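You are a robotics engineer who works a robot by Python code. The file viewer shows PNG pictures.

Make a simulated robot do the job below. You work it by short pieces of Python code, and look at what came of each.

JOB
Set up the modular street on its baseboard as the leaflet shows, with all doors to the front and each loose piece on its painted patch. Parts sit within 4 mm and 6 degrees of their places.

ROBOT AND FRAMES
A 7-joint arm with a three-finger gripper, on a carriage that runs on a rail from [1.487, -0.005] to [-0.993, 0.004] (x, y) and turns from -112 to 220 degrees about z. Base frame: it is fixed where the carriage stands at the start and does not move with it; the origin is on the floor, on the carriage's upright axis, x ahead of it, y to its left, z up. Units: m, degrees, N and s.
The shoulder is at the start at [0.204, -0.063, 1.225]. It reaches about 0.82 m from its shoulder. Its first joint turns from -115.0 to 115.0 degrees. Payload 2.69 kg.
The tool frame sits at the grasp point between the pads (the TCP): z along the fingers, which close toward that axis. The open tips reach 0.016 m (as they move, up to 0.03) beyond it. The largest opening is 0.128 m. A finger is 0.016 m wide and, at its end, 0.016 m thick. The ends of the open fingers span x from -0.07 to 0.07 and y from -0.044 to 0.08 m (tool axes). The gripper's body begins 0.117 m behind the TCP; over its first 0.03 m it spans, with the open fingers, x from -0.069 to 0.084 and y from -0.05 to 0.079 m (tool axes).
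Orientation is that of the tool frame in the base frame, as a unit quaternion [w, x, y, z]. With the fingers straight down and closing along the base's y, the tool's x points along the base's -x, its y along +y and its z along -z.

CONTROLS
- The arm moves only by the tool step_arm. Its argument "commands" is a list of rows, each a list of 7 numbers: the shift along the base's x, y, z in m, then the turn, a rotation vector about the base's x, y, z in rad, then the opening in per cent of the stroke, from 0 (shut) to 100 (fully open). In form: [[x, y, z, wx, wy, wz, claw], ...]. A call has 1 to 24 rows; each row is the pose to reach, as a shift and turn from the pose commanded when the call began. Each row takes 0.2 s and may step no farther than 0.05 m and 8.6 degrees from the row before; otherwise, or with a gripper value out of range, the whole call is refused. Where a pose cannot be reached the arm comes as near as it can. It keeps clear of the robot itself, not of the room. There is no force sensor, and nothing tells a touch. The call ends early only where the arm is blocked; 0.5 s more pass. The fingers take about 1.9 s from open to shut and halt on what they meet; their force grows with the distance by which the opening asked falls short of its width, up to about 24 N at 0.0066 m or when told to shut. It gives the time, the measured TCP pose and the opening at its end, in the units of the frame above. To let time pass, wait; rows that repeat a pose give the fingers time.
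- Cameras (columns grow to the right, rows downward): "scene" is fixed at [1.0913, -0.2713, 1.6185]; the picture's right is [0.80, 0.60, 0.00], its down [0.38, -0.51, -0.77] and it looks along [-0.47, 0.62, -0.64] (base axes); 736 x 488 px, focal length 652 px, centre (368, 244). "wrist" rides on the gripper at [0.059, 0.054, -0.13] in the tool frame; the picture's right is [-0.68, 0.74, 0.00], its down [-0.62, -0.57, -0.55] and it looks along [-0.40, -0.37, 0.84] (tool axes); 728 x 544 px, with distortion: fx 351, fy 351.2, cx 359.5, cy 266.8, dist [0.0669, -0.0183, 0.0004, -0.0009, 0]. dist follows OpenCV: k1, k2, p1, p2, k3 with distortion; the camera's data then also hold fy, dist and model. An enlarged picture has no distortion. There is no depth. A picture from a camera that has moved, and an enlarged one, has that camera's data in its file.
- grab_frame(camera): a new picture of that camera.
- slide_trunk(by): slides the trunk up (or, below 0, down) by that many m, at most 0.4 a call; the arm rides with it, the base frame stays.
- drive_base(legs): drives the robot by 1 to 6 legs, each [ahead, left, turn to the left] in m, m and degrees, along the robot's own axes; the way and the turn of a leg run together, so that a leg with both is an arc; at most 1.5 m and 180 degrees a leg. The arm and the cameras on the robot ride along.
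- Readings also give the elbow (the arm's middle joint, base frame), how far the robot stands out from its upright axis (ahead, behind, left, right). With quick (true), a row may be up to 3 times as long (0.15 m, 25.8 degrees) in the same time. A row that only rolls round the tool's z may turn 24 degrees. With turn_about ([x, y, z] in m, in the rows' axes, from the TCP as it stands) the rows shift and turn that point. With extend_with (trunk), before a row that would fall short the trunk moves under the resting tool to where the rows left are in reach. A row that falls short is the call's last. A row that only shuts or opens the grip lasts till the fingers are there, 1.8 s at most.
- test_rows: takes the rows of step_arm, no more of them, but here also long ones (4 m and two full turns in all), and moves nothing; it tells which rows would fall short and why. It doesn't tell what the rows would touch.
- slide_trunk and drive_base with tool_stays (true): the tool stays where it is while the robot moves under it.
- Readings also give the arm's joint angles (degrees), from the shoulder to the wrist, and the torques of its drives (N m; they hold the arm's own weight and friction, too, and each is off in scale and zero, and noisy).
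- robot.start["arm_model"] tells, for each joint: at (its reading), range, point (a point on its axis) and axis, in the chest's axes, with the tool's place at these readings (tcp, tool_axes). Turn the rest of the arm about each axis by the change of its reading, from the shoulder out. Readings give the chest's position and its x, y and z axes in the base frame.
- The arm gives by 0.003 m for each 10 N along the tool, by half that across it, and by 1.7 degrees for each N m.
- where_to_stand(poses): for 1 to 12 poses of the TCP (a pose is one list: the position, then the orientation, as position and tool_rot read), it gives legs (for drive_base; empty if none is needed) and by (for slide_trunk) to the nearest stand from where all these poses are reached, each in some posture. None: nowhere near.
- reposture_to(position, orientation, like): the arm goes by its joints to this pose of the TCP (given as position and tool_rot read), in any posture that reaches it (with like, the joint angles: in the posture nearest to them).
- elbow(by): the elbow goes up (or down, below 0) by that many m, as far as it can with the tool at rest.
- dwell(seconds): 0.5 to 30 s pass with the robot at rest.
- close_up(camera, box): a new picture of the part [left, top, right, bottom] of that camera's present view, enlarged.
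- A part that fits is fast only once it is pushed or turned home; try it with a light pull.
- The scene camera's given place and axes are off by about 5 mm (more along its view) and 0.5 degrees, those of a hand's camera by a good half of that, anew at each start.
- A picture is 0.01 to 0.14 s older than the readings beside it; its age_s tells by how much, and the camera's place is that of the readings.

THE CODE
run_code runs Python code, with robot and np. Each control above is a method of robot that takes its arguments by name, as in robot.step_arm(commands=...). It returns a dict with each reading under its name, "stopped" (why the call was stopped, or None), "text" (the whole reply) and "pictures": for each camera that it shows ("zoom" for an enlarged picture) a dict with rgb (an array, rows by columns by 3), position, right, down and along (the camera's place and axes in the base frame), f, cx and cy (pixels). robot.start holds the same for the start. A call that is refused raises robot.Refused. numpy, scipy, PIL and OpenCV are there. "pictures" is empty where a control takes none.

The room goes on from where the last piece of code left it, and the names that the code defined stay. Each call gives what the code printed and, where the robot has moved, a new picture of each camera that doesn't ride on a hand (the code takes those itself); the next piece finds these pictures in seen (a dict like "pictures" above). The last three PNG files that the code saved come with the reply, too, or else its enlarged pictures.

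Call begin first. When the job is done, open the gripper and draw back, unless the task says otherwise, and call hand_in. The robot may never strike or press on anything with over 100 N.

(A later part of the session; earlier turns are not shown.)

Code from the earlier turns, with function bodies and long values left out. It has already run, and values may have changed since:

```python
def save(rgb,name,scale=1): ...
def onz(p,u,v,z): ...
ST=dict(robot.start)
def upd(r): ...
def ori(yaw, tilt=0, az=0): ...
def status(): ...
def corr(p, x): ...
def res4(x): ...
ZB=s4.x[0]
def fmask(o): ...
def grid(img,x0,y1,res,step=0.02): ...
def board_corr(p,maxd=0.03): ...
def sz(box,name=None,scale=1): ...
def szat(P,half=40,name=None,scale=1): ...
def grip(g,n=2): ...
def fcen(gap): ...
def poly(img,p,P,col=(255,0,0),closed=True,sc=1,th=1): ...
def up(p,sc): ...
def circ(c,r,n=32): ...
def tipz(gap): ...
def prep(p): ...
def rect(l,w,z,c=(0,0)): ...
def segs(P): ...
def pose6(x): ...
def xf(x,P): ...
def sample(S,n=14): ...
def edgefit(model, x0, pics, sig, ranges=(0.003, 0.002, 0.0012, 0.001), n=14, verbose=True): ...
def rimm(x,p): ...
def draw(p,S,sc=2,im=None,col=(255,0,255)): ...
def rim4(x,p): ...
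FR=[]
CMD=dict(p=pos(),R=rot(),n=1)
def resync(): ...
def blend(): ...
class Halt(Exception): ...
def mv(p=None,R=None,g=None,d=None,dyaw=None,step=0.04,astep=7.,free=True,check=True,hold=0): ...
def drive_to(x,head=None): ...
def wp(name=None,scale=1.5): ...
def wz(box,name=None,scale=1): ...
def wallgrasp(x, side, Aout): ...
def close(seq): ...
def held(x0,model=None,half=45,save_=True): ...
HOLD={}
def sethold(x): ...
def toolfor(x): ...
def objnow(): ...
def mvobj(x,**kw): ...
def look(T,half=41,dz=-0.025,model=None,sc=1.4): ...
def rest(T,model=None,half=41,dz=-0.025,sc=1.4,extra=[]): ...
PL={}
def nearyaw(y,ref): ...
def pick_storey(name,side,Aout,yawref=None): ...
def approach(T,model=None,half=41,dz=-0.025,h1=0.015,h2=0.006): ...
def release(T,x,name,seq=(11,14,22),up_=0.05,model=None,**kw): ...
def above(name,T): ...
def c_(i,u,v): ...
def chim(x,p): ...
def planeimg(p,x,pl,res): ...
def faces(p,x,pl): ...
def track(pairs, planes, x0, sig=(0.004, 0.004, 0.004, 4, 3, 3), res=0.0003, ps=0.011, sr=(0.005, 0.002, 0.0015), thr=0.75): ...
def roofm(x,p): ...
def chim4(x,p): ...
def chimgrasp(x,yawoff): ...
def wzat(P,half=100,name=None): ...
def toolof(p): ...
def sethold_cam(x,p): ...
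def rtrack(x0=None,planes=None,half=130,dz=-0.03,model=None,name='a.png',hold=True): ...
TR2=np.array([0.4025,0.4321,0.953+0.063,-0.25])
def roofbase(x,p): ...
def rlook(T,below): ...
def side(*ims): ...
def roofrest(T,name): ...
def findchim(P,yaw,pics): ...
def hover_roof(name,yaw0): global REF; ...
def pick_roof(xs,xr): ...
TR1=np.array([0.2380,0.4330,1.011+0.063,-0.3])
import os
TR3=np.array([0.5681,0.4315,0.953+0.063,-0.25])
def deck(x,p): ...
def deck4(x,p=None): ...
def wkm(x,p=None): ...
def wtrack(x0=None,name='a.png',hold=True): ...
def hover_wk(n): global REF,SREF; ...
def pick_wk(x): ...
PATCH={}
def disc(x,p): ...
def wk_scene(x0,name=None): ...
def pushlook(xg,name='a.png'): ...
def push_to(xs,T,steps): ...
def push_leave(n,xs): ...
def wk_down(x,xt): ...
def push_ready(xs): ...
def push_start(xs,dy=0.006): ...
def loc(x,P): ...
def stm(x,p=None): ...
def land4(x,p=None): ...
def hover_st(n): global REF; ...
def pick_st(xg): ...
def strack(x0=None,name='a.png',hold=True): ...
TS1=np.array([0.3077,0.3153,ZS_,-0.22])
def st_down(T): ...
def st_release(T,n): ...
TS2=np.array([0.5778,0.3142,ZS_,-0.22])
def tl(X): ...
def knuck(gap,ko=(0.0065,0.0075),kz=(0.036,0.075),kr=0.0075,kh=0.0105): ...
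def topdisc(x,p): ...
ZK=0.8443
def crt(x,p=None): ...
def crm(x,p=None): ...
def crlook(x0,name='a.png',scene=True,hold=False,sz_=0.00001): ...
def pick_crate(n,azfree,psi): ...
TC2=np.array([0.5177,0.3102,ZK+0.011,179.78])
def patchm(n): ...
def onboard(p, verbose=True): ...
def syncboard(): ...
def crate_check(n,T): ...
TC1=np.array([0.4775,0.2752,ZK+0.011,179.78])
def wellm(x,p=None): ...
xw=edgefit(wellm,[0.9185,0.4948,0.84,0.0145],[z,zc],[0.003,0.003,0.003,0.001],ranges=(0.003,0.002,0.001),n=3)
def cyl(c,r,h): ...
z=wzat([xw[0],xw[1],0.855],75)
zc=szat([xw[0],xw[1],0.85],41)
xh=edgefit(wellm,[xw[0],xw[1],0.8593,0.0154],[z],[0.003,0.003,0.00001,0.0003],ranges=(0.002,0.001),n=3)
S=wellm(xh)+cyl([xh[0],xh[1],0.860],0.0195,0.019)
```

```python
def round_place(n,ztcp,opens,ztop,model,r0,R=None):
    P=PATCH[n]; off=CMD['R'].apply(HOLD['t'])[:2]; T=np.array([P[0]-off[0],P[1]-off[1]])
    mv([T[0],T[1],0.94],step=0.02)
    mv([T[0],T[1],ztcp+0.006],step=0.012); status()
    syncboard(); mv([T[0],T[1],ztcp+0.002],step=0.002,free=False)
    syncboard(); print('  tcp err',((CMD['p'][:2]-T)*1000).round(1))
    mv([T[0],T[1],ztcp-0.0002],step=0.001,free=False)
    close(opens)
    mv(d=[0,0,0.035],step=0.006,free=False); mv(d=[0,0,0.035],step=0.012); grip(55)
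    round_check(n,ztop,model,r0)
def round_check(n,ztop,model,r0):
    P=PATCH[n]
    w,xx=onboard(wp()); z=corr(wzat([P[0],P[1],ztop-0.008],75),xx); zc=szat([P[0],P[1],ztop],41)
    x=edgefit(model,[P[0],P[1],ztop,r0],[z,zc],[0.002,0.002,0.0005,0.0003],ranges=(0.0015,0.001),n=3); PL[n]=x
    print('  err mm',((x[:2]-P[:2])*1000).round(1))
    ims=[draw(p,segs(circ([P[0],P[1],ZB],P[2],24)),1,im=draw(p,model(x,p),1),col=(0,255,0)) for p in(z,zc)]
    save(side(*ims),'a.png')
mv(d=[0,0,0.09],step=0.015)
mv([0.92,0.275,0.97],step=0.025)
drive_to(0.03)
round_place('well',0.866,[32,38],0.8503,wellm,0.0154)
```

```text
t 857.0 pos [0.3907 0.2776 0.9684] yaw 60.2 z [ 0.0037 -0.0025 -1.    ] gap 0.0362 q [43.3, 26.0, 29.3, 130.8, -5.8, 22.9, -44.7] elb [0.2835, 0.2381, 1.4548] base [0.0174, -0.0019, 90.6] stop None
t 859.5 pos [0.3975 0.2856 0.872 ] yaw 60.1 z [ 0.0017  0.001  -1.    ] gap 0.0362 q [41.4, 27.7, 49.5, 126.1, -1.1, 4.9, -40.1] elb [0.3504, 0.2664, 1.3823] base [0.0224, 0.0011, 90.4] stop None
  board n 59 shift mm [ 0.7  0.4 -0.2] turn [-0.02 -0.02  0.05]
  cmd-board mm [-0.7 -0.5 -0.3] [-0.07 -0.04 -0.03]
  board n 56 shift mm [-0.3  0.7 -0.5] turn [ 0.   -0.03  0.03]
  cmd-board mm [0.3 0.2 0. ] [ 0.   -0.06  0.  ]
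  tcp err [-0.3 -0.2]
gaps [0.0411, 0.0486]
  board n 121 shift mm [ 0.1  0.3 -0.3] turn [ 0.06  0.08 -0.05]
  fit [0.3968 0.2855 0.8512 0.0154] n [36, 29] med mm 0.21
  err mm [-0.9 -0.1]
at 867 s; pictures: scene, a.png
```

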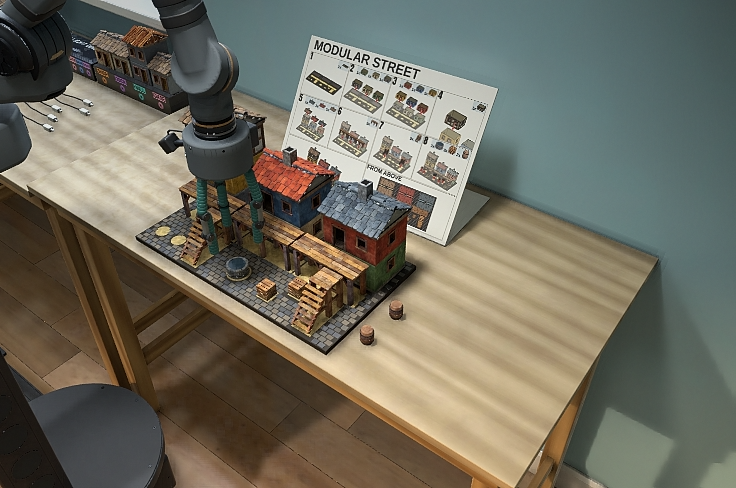

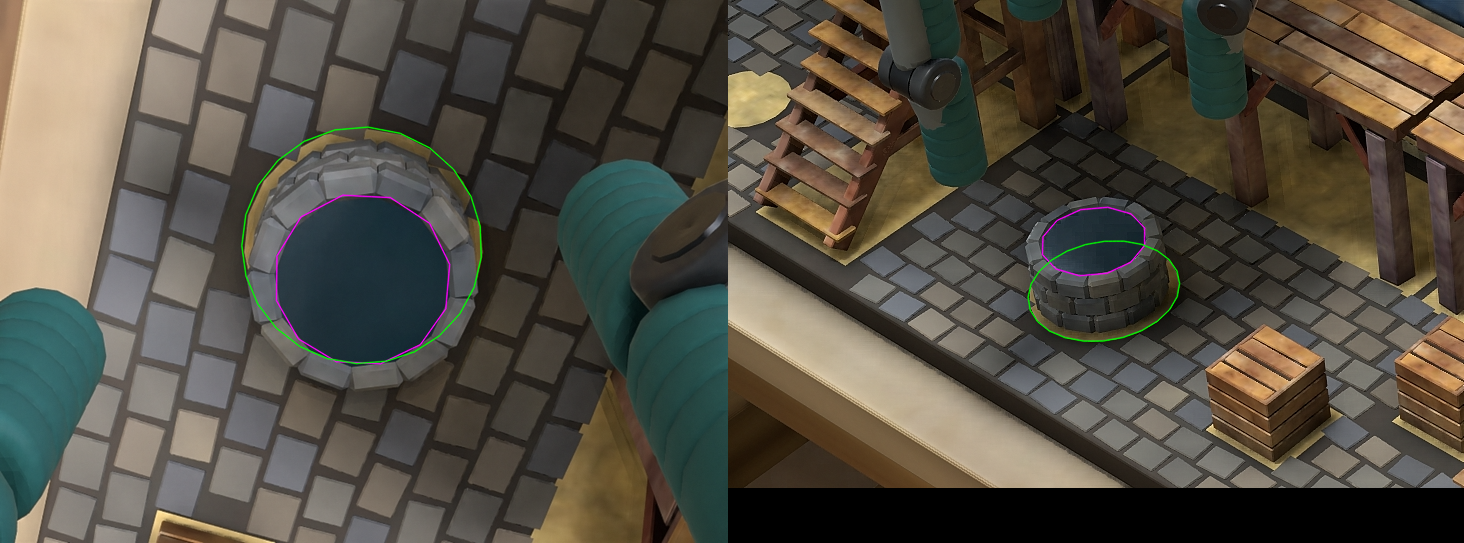

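```python
ZBA=0.8503
def pick_barrel(x0,dx=0):
    mv([x0[0]+0.004,x0[1],0.96],g=45)
    mv([x0[0]+0.004,x0[1],0.90],step=0.015); status()
    z=wzat([x0[0],x0[1],0.84],60); zc=szat([x0[0],x0[1],0.84],41)
    x=edgefit(topdisc,[x0[0],x0[1],ZBA,0.0098],[z],[0.002,0.002,0.00001,0.0003],ranges=(0.0012,0.0008),n=3)
    save(side(draw(z,topdisc(x,None),1),draw(zc,topdisc(x,None),1)),'b.png')
    c=0.5*(x[:2]+x0[:2])
    mv([c[0]+dx,c[1],0.888],g=28); grip(28)
    mv([c[0]+dx,c[1],0.858],step=0.006); status()
    close([22,19,16,12])
    if not 0.018<ST['finger_gap']<0.026: raise Halt('gap')
    mv(d=[0.003,0,0.02],step=0.006); status()
    p=CMD['p']; z=wzat([p[0],p[1],0.86],60); zc=szat([p[0],p[1],0.86],41)
    xh=edgefit(topdisc,[p[0],p[1],ZBA+0.02,0.0098],[z],[0.002,0.002,0.00001,0.0003],ranges=(0.0012,0.0008),n=3)
    sethold_cam([xh[0],xh[1],xh[2],0],z); print(HOLD['t']*1000)
    S=topdisc(xh,None)+segs(circ(xh[:3]-[0,0,0.0293],0.0098,12))
    save(side(draw(z,S,1),draw(zc,S,1)),'a.png')
mv([0.40,0.275,0.98],g=45)
drive_to(0.33)
mv([0.73,0.29,0.98],ori(-15)); mv(R=ori(-90))
pick_barrel(np.array([0.6712,0.3005]))
```

```text
t 869.8 pos [0.7061 0.2745 0.9784] yaw 60.2 z [ 0.0027 -0.0007 -1.    ] gap 0.0572 q [44.2, 25.6, 27.8, 129.2, -6.7, 26.4, -46.2] elb [0.5911, 0.2314, 1.4598] base [0.3246, -0.0039, 90.7] stop None
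t 877.1 pos [0.6762 0.3016 0.8999] yaw -89.9 z [ 0.0042 -0.0014 -1.    ] gap 0.0572 q [15.5, 58.5, 45.7, 120.5, -4.8, 15.8, 103.3] elb [0.5888, 0.274, 1.3965] base [0.325, -0.0039, 90.7] stop None
  fit [0.6711 0.3017 0.8503 0.01  ] n [26] med mm 0.18
t 879.9 pos [0.6706 0.3021 0.8574] yaw -89.9 z [ 0.0042 -0.0014 -1.    ] gap 0.0355 q [14.1, 59.9, 53.7, 118.5, -3.6, 8.8, 105.7] elb [0.6066, 0.2844, 1.3636] base [0.325, -0.0039, 90.7] stop None
gaps [0.0285, 0.0243, 0.0229, 0.0229]
t 883.7 pos [0.6731 0.3019 0.8788] yaw -89.9 z [ 0.0042 -0.0014 -1.    ] gap 0.0229 q [14.6, 59.4, 49.9, 119.5, -4.1, 12.1, 104.4] elb [0.5989, 0.2812, 1.3819] base [0.325, -0.0039, 90.7] stop None
  fit [0.6736 0.302  0.8703 0.0094] n [27] med mm 0.14
[0.7283 0.173  8.308 ]
at 884 s; pictures: scene, b.png, a.png
```

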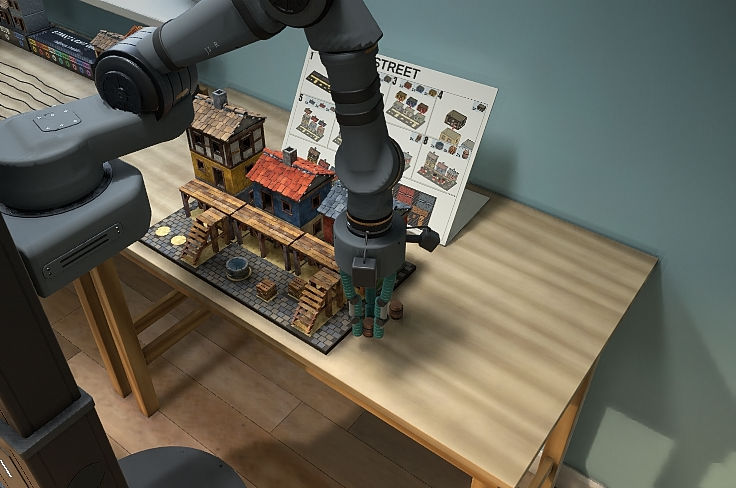

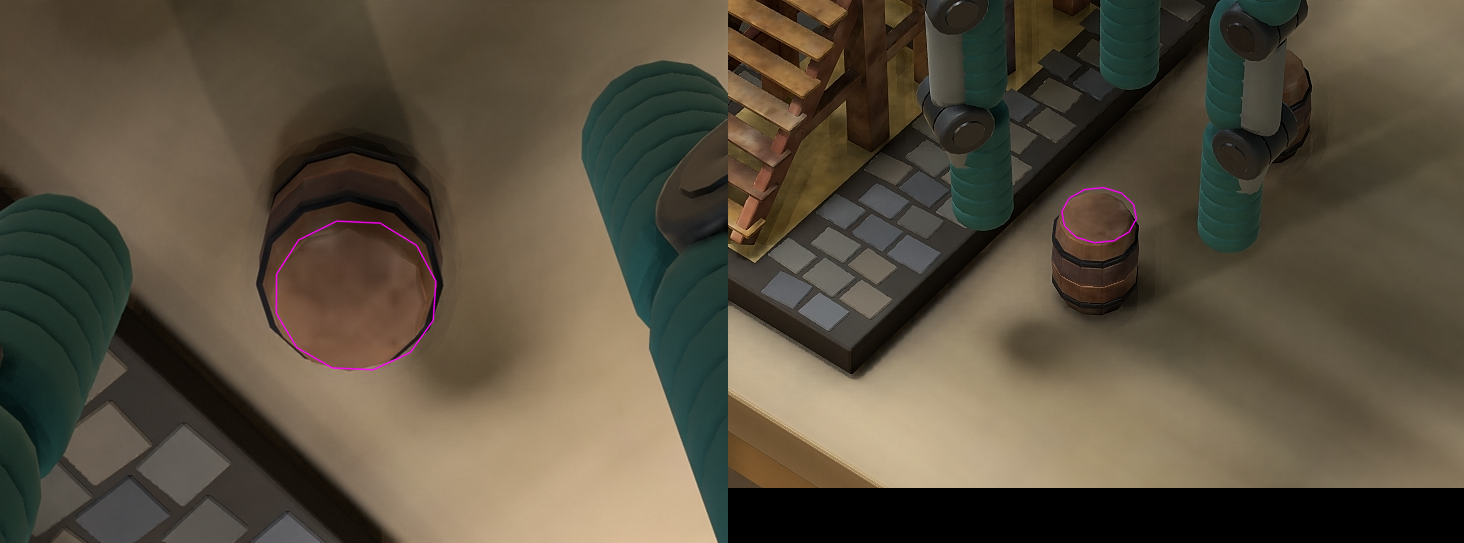

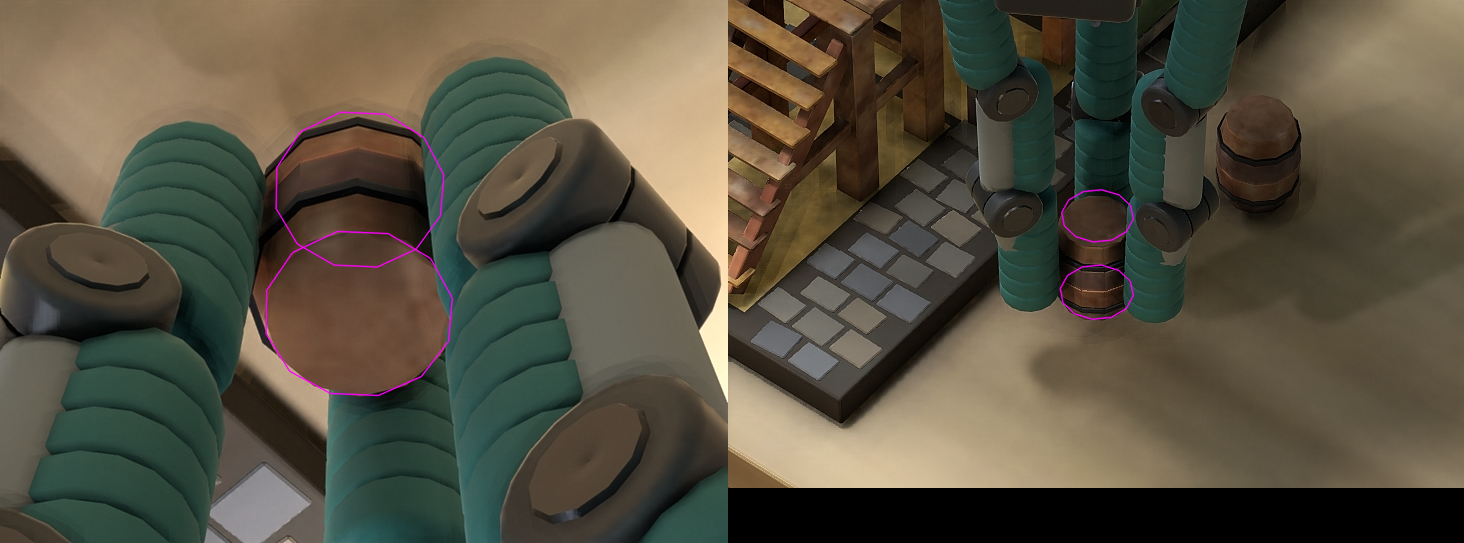

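```python
def topdisc(x,p=None): return segs(circ(x[:3],x[3],12))
HOLD['t'][:2]*=0.4
mv(d=[0.02,-0.01,0.09],step=0.015)
mv([0.70,0.275,0.975],ori(-15),step=0.02); mv(R=ori(60))
drive_to(-0.175)
round_place('b1',0.869,[20,26],ZBA+0.011,topdisc,0.0095)
```

```text
t 893.8 pos [0.1957 0.2784 0.9756] yaw 60.0 z [ 0.0035  0.002  -1.    ] gap 0.0229 q [40.0, 31.2, 28.6, 129.5, -6.3, 25.2, -47.2] elb [0.0811, 0.2395, 1.4571] base [-0.1726, 0.0019, 90.9] stop None
t 896.5 pos [0.1993 0.2813 0.8729] yaw 60.0 z [ 0.0035  0.002  -1.    ] gap 0.0229 q [38.1, 33.7, 49.2, 126.1, -1.1, 5.2, -42.7] elb [0.1461, 0.2622, 1.3809] base [-0.1729, 0.0019, 90.9] stop None
  board n 54 shift mm [ 0.4 -0.3  0.6] turn [ 0.04  0.11 -0.02]
  cmd-board mm [-0.6  0.5  0.3] [ 0.08 -0.05 -0.07]
  board n 58 shift mm [-0.1 -0.3  0.2] turn [-0.02  0.02 -0.01]
  cmd-board mm [ 1.  -0.7  0.1] [-0.07 -0.03 -0.04]
  tcp err [-1.   0.7]
gaps [0.0259, 0.0325]
  board n 156 shift mm [ 0.2 -0.4 -0.2] turn [-0.03  0.04 -0.05]
  fit [0.1977 0.2808 0.86   0.0096] n [34, 36] med mm 0.16
  err mm [ 0.2 -0.6]
at 903 s; pictures: scene, a.png
```

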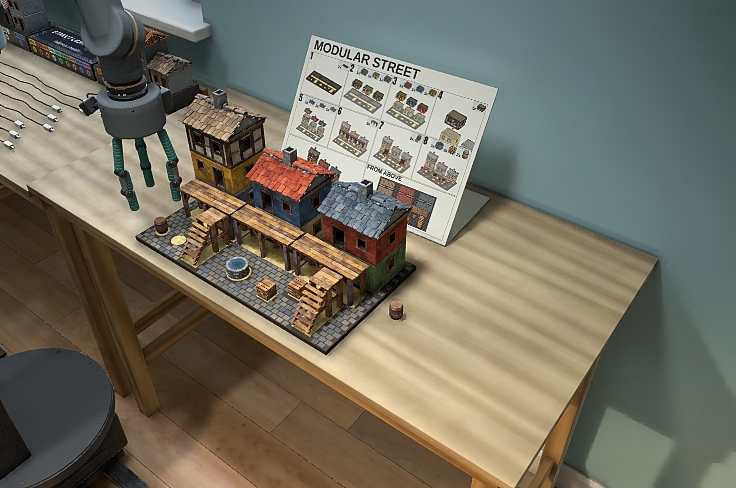

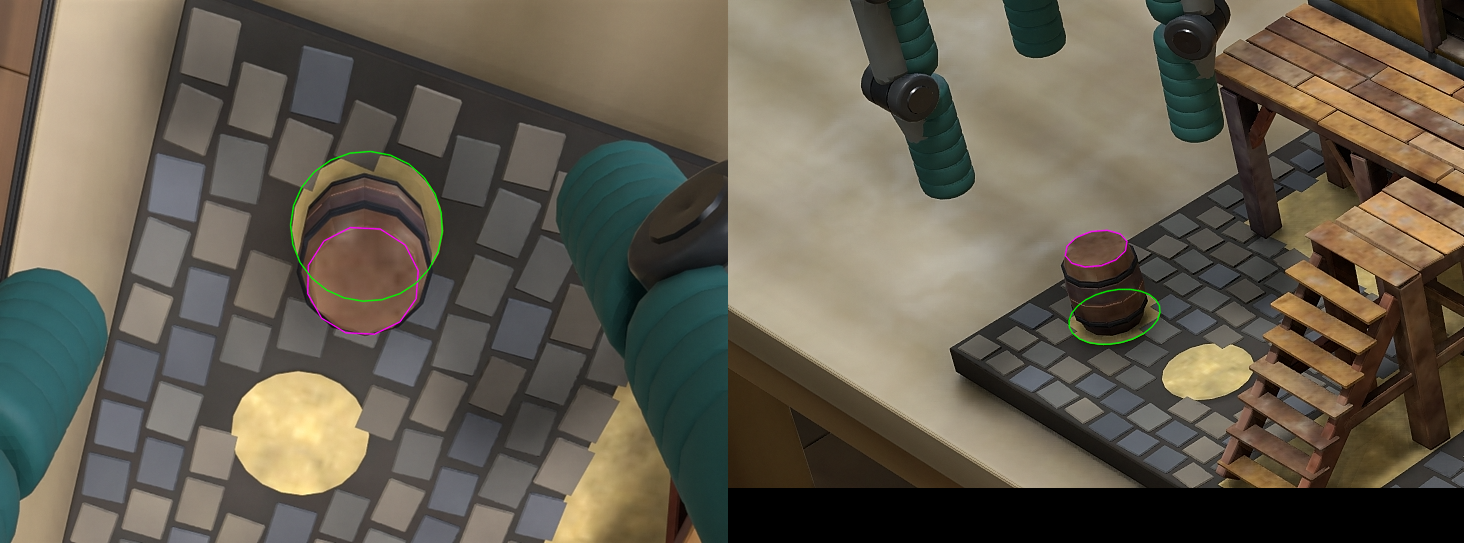

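```python
mv([0.20,0.275,0.98],g=45)
drive_to(0.33)
mv([0.73,0.30,0.98],ori(-15)); mv([0.72,0.36,0.98],ori(-90))
pick_barrel(np.array([0.6760,0.3738]),dx=0.0012); os.remove('b.png')
```

```text
t 907.3 pos [0.7066 0.2716 0.9802] yaw 60.0 z [ 0.0027 -0.0007 -1.    ] gap 0.0581 q [40.8, 31.0, 27.8, 128.9, -6.8, 27.0, -48.2] elb [0.5893, 0.2325, 1.4591] base [0.3347, -0.0015, 90.6] stop None
t 915.2 pos [0.6793 0.3736 0.8983] yaw -90.2 z [-0.0014  0.0014 -1.    ] gap 0.0581 q [10.4, 53.7, 49.2, 109.2, -6.0, 24.9, 110.0] elb [0.5717, 0.3206, 1.3842] base [0.3348, -0.0015, 90.6] stop None
  fit [0.6759 0.3753 0.8503 0.01  ] n [14] med mm 0.14
t 918.0 pos [0.6776 0.3743 0.8581] yaw -90.2 z [-0.0014  0.0014 -1.    ] gap 0.0362 q [9.7, 54.3, 56.4, 107.0, -4.4, 19.0, 111.7] elb [0.5876, 0.3307, 1.3556] base [0.3348, -0.0015, 90.6] stop None
gaps [0.0278, 0.024, 0.0233, 0.0227]
t 921.8 pos [0.6794 0.3747 0.8788] yaw -90.2 z [-0.0014  0.0014 -1.    ] gap 0.0227 q [10.2, 53.8, 53.0, 107.6, -5.4, 22.3, 110.8] elb [0.581, 0.3262, 1.3691] base [0.3348, -0.0015, 90.6] stop None
  fit [0.6802 0.3753 0.8703 0.0095] n [29] med mm 0.16
[0.3923 0.3947 8.8248]
at 922 s; pictures: scene, a.png
```

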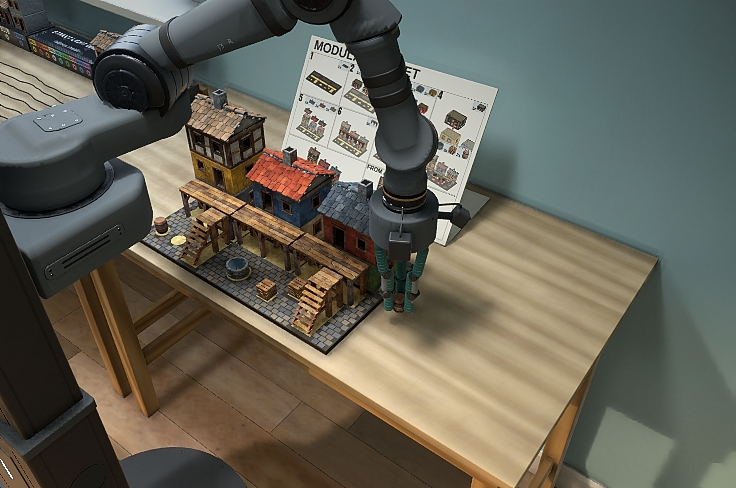

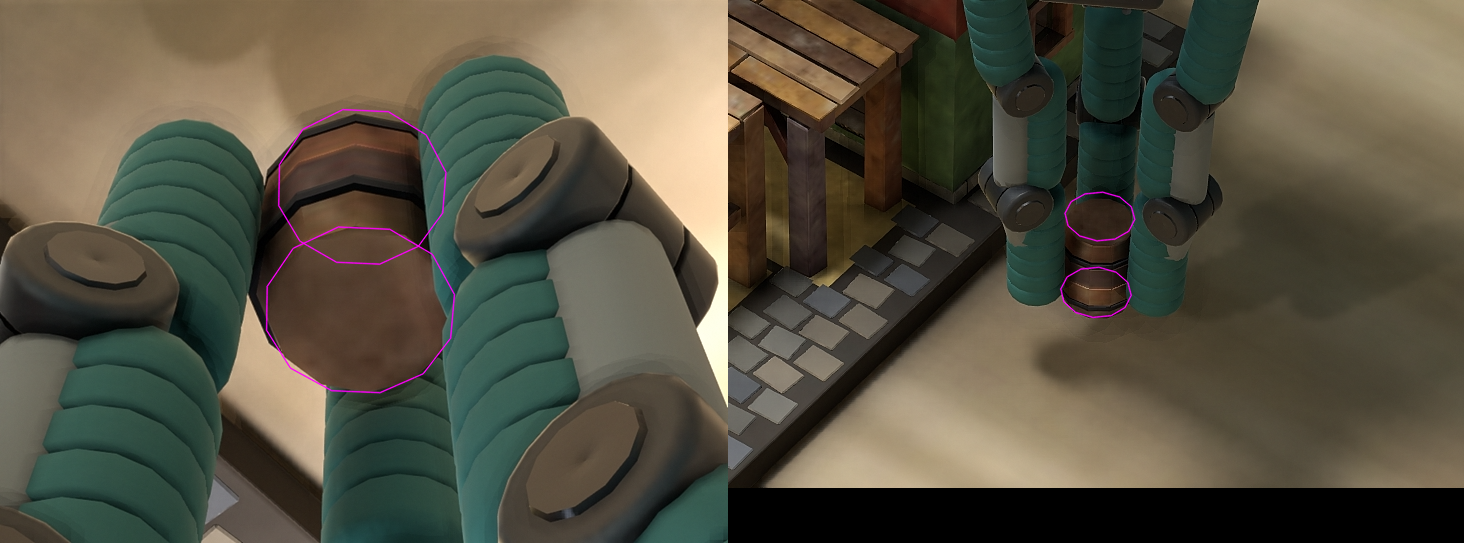

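```python
HOLD['t'][:2]*=0.4
mv(d=[0.03,-0.02,0.09],step=0.015)
mv([0.70,0.275,0.975],ori(-15),step=0.02); mv(R=ori(60))
drive_to(-0.13)
round_place('b2',0.869,[20,24],ZBA+0.010,topdisc,0.0095)
```

```text
t 931.8 pos [0.2339 0.2754 0.9741] yaw 59.5 z [ 0.  0. -1.] gap 0.0227 q [37.0, 35.5, 28.8, 128.8, -6.4, 25.9, -48.5] elb [0.1149, 0.2375, 1.4554] base [-0.1404, 0.0034, 90.5] stop None
t 934.8 pos [0.2421 0.2813 0.8762] yaw 59.5 z [ 0.  0. -1.] gap 0.0227 q [35.6, 37.1, 49.3, 123.7, -1.7, 8.0, -44.3] elb [0.1815, 0.2662, 1.3833] base [-0.1383, 0.0031, 90.1] stop None
  board n 91 shift mm [-0.1 -0.  -0.6] turn [-0.07 -0.01  0.04]
  cmd-board mm [ 0.2 -0.1 -0.4] [-0.14  0.04 -0.11]
  board n 92 shift mm [-0.4 -0.6  0.6] turn [-0.01  0.04 -0.03]
  cmd-board mm [ 0.7 -0.2 -0.2] [0.06 0.02 0.  ]
  tcp err [-0.7  0.2]
gaps [0.0259, 0.0307]
  board n 158 shift mm [-0.5 -0.6 -0.4] turn [-0.06  0.    0.04]
  fit [0.2433 0.2816 0.8601 0.0096] n [35, 36] med mm 0.15
  err mm [0.8 0.4]
at 942 s; pictures: scene, a.png
```

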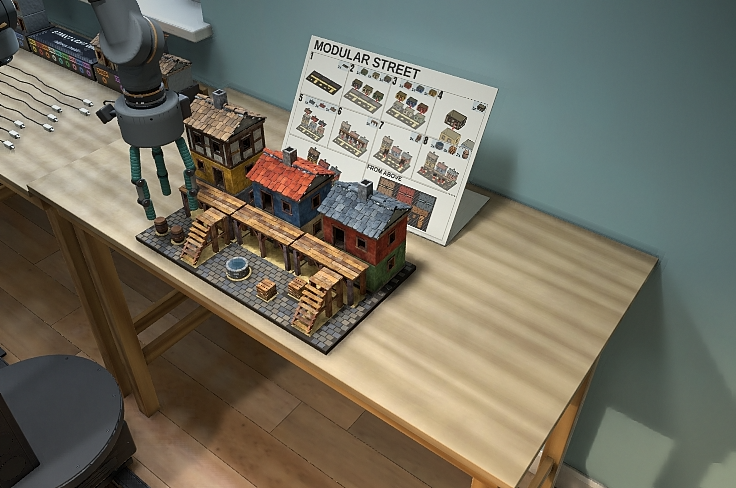

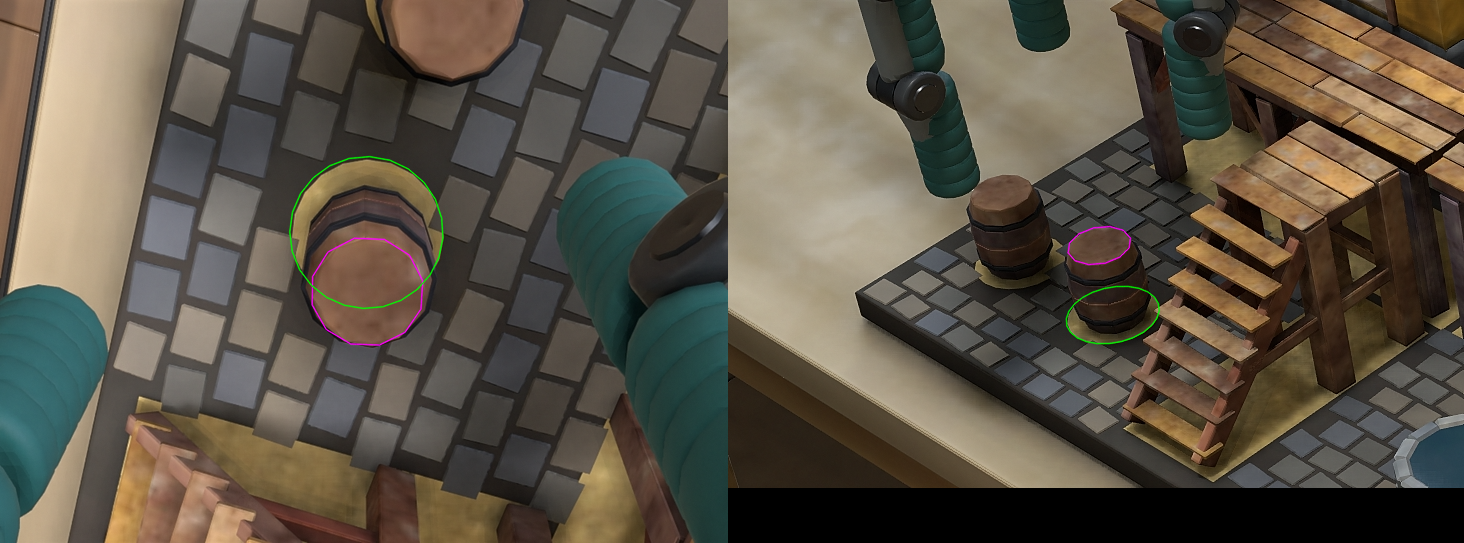

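```python
FV=[]
mv([0.25,0.255,1.0],ori(125),g=100)
for xx in(None,0.03,0.19):
    if xx is not None: drive_to(xx)
    w,c=onboard(wp()); FV.append(w); FV.append(corr(wz([190,90,530,344]),c))
mv([0.62,0.2,1.12],ori(125)); drive_to(-0.25); status()
FS=[szat([x,0.33,0.87],50) for x in(0.25,0.41,0.55)]+[szat([x,0.43,z],50) for x,z in((0.238,1.02),(0.403,0.97),(0.568,0.97))]
print('frames/board shift:',); X,uv=board_corr(sz([125,165,425,365])); 
Zf=sz([125,165,425,365]); print(len(X),np.median(np.array([onz(Zf,u,v,ZB) for u,v in uv])-X,0)*1000)
for n in('w1','w2','w3'):
    x=edgefit(deck4,PL[n],FV+FS[:3],[0.002,0.002,0.001,2],ranges=(0.0015,0.001),verbose=False); print(n,((x[:2]-PATCH[n][:2])*1000).round(1),'z %.4f yaw %.1f'%(x[2],x[3]+0.22))
for n,T in(('s1',TS1),('s2',TS2)):
    x=edgefit(land4,T,FV+FS[:3],[0.002,0.002,0.001,2],ranges=(0.0015,0.001),verbose=False); print(n,((x[:2]-T[:2])*1000).round(1),'z %.4f yaw %.1f'%(x[2],x[3]+0.22))
for n,T in(('c1',TC1),('c2',TC2)):
    x=edgefit(crt,T,FV+FS[:3],[0.002,0.002,0.0005,2],ranges=(0.0015,0.001),verbose=False); print(n,((x[:2]-T[:2])*1000).round(1),'z %.4f yaw %.1f'%(x[2],x[3]-T[3]))
for n,m in(('well',wellm),('b1',topdisc),('b2',topdisc)):
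    x=edgefit(m,PL[n],FV+FS[:3],[0.002,0.002,0.0005,0.0003],ranges=(0.0012,0.001),n=3,verbose=False); print(n,((x[:2]-PATCH[n][:2])*1000).round(1),'z %.4f'%x[2])
for T,f,p in zip((TR1,TR2,TR3),FR,FS[3:]):
    x=edgefit(chim4,T,[p],[0.002,0.002,0.00001,2],ranges=(0.0012,0.0008),verbose=False); print('roof',((x[:2]-f[:2])*1000).round(1),'yaw %.1f'%(x[3]+0.22))
sz([120,75,440,365],'a.png',2)
save(np.vstack([side(*[np.rot90(p['rgb'],2) for p in FV[1::2]])]),'b.png',0.85)
```

```text
board n 157 shift mm [-0.5 -0.3 -0.5] turn [-0.02 -0.12 -0.02]
t 945.8 pos [0.4211 0.2543 0.9992] yaw 125.0 z [ 0.0017 -0.0054 -1.    ] gap 0.1278 q [50.3, 20.5, 23.5, 129.7, -8.5, 30.9, -112.8] elb [0.2954, 0.2093, 1.4714] base [0.036, 0.0001, 90.2] stop None
  board n 162 shift mm [-0.4 -0.8 -0.2] turn [-0.17  0.   -0.  ]
t 947.8 pos [0.5735 0.2519 0.9989] yaw 124.8 z [ 0.0026 -0.0036 -1.    ] gap 0.1278 q [50.3, 20.5, 23.5, 129.7, -8.5, 30.9, -112.9] elb [0.4452, 0.2075, 1.4717] base [0.1876, -0.0021, 90.3] stop None
  board n 100 shift mm [ 0.2 -0.3  0.3] turn [-0.09  0.04 -0.  ]
t 952.0 pos [0.179  0.2033 1.1214] yaw 125.1 z [-0.0018  0.0009 -1.    ] gap 0.1278 q [61.3, 16.5, 10.9, 112.0, -18.2, 67.1, -130.9] elb [-0.0285, 0.1581, 1.4983] base [-0.2551, 0.0035, 90.5] stop None
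t 952.0 pos [0.179  0.2033 1.1214] yaw 125.1 z [-0.0018  0.0009 -1.    ] gap 0.1278 q [61.3, 16.5, 10.9, 112.0, -18.2, 67.1, -130.9] elb [-0.0285, 0.1581, 1.4983] base [-0.2551, 0.0035, 90.5] stop None
frames/board shift:
Traceback (most recent call last):
  File "code104", line 10, in <module>
    Zf=sz([125,165,425,365]); print(len(X),np.median(np.array([onz(Zf,u,v,ZB) for u,v in uv])-X,0)*1000)
                                                     ~~~~~~~~~~~~~~~~~~~~~~~~~~~~~~~~~~~~~~~~^~
ValueError: operands could not be broadcast together with shapes (0,) (0,3)
at 952 s; pictures: scene, 1473_zoom.png, 1474_zoom.png, 1475_zoom.png
```

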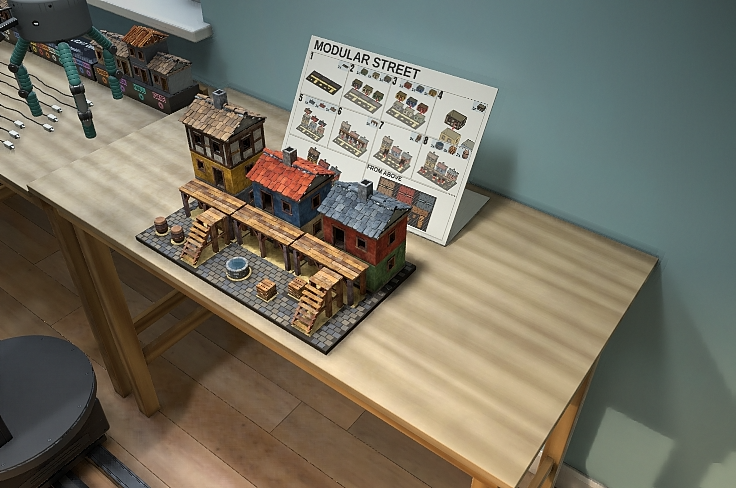

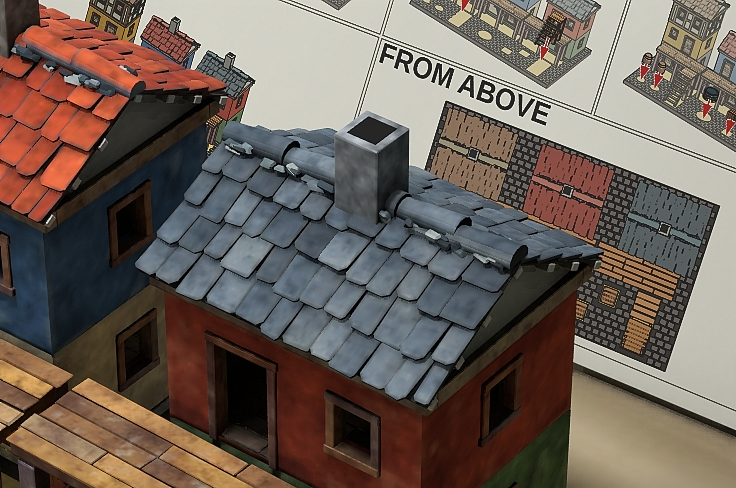

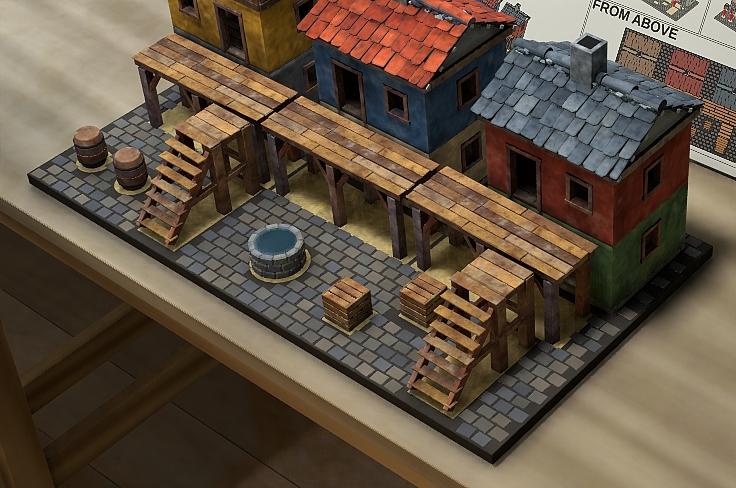

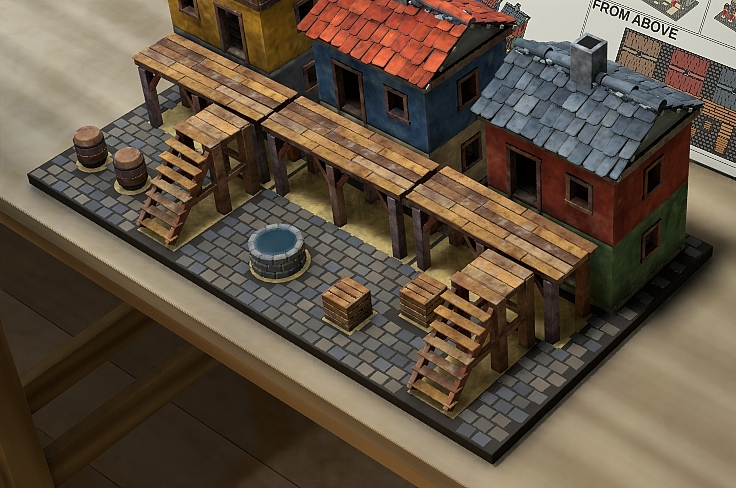

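```python
for n in('w1','w2','w3'):
    x=edgefit(deck4,PL[n],FV+FS[:3],[0.002,0.002,0.001,2],ranges=(0.0015,0.001),verbose=False); print(n,((x[:2]-PATCH[n][:2])*1000).round(1),'z %.4f yaw %.1f'%(x[2],x[3]+0.22))
for n,T in(('s1',TS1),('s2',TS2)):
    x=edgefit(land4,T,FV+FS[:3],[0.002,0.002,0.001,2],ranges=(0.0015,0.001),verbose=False); print(n,((x[:2]-T[:2])*1000).round(1),'z %.4f yaw %.1f'%(x[2],x[3]+0.22))
for n,T in(('c1',TC1),('c2',TC2)):
    x=edgefit(crt,T,FV+FS[:3],[0.002,0.002,0.0005,2],ranges=(0.0015,0.001),verbose=False); print(n,((x[:2]-T[:2])*1000).round(1),'z %.4f yaw %.1f'%(x[2],x[3]-T[3]))
for n,m in(('well',wellm),('b1',topdisc),('b2',topdisc)):
    x=edgefit(m,PL[n],FV+FS[:3],[0.002,0.002,0.0005,0.0003],ranges=(0.0012,0.001),n=3,verbose=False); print(n,((x[:2]-PATCH[n][:2])*1000).round(1),'z %.4f'%x[2])
RO=[]
for T,f,p in zip((TR1,TR2,TR3),FR,FS[3:]):
    x=edgefit(chim4,T,[p],[0.002,0.002,0.00001,2],ranges=(0.0012,0.0008),verbose=False); print('roof',((x[:2]-f[:2])*1000).round(1),'yaw %.1f'%(x[3]+0.22)); RO.append(x)
zf=sz([120,75,440,365]); save(zf['rgb'],'a.png',2)
save(side(*[np.rot90(p['rgb'],2) for p in FV[1::2]]),'b.png',0.85)
save(side(*[draw(p,chim4(x,None),1)[:,100:640] for p,x in zip(FS[3:],RO)]),'c.png')
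```

```text
w1 [-0.3 -0.2] z 0.8971 yaw 1.1
w2 [-0.1 -0. ] z 0.8972 yaw 0.3
w3 [0.3 1.1] z 0.8971 yaw -1.4
s1 [-0.1  0.2] z 0.8970 yaw -0.3
s2 [-0.7  0. ] z 0.8971 yaw 0.1
c1 [-0.8 -0.4] z 0.8551 yaw -0.0
c2 [-0.9 -0.3] z 0.8551 yaw 0.3
well [-1.1 -0.1] z 0.8511
b1 [-0.4 -0.4] z 0.8596
b2 [0.4 0.7] z 0.8596
roof [-0.4 -1.5] yaw -0.2
roof [ 0.3 -0.8] yaw -0.5
roof [ 0.2 -1. ] yaw -0.3
at 952 s; pictures: a.png, b.png, c.png
```

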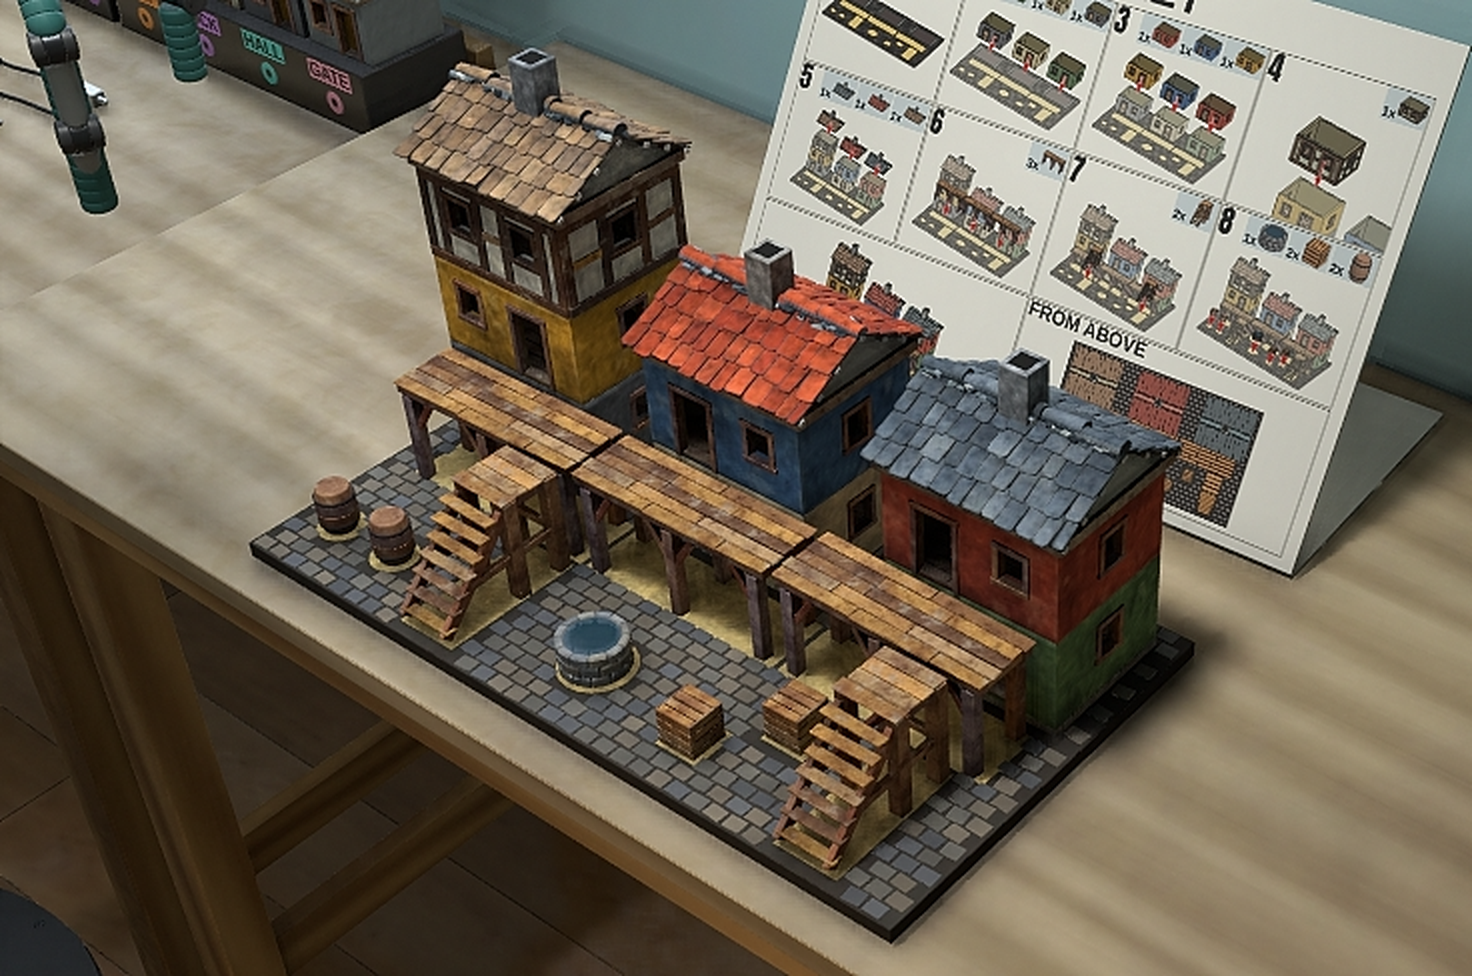

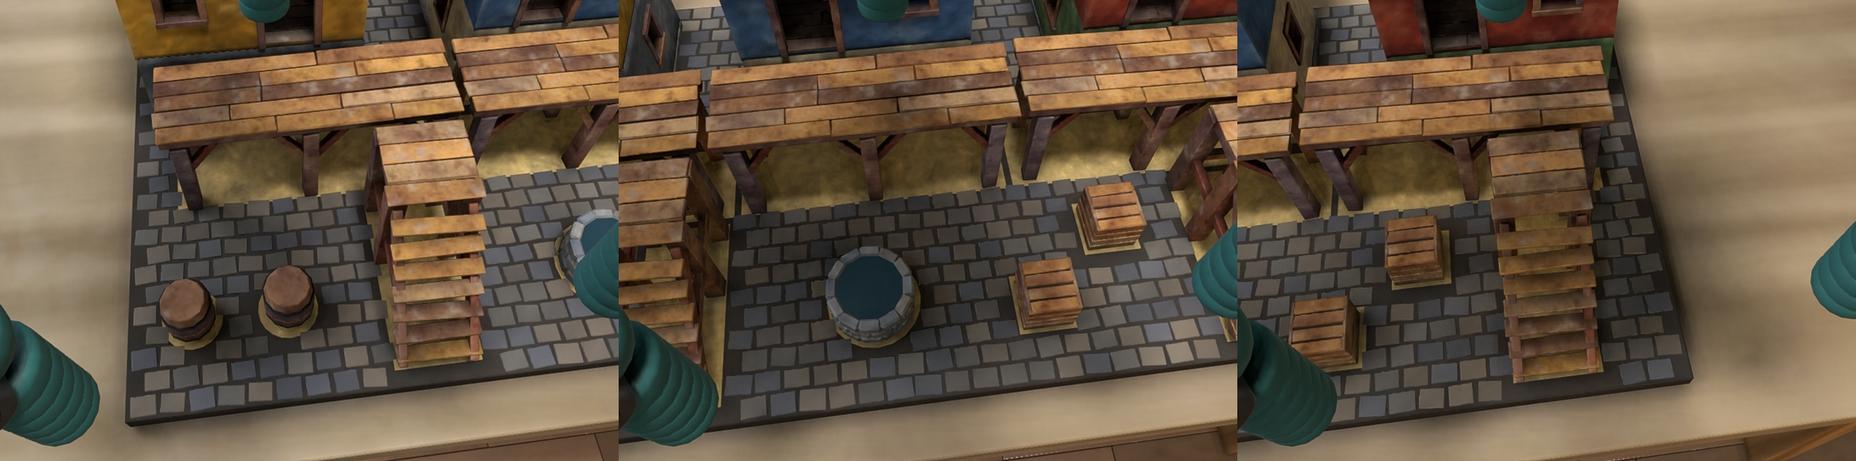

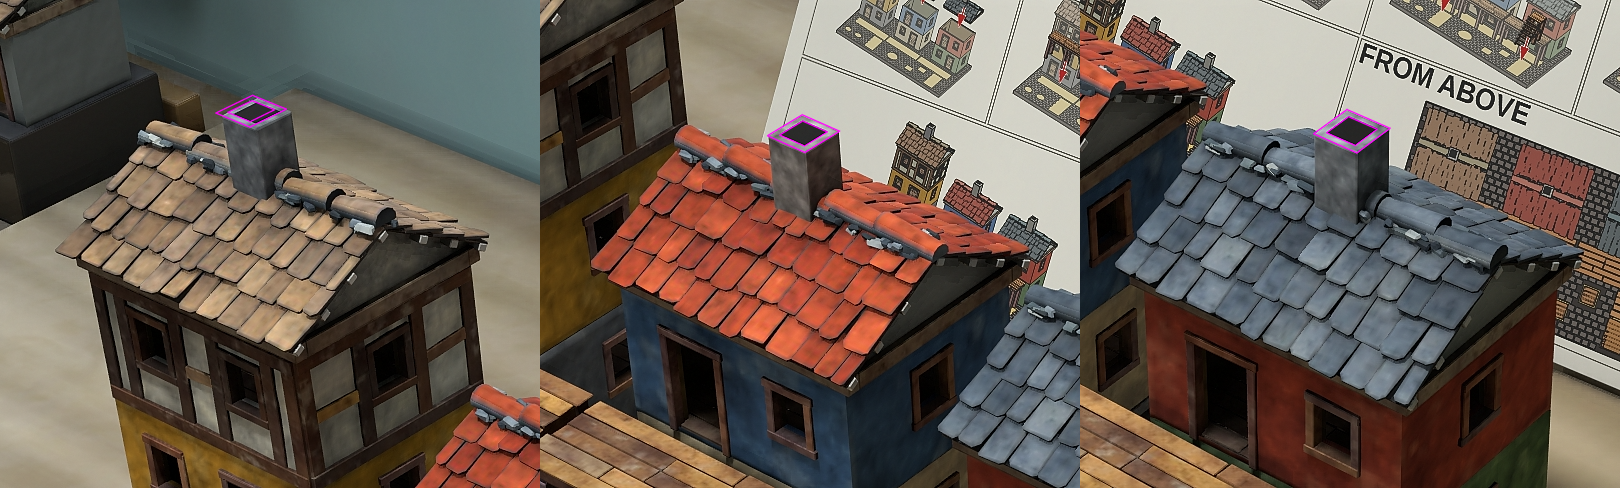

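```python
mv([0.15,0.12,1.17],g=100); upd(robot.dwell(seconds=2)); status()
```

```text
t 955.7 pos [0.151  0.1184 1.1695] yaw 125.1 z [-0.0018  0.0009 -1.    ] gap 0.1278 q [71.1, 18.1, -1.1, 114.6, -22.2, 78.7, -146.2] elb [-0.0763, 0.1149, 1.5091] base [-0.2554, 0.0035, 90.5] stop None
at 956 s; pictures: scene
```

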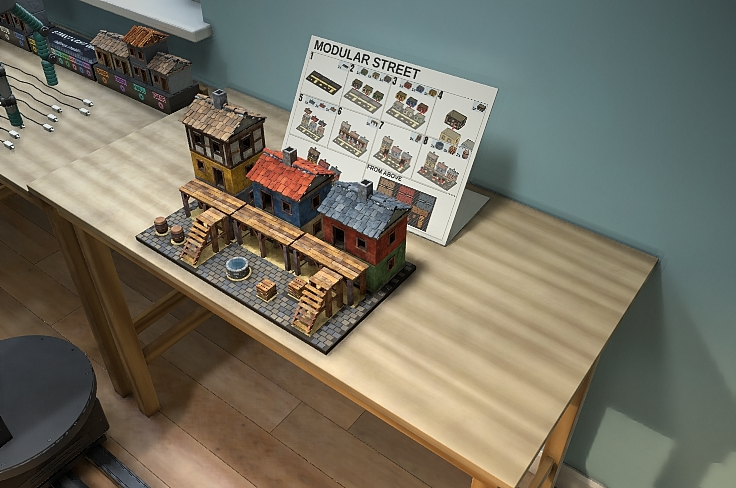

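Request:
hand_in()

```text
Handed in.
```

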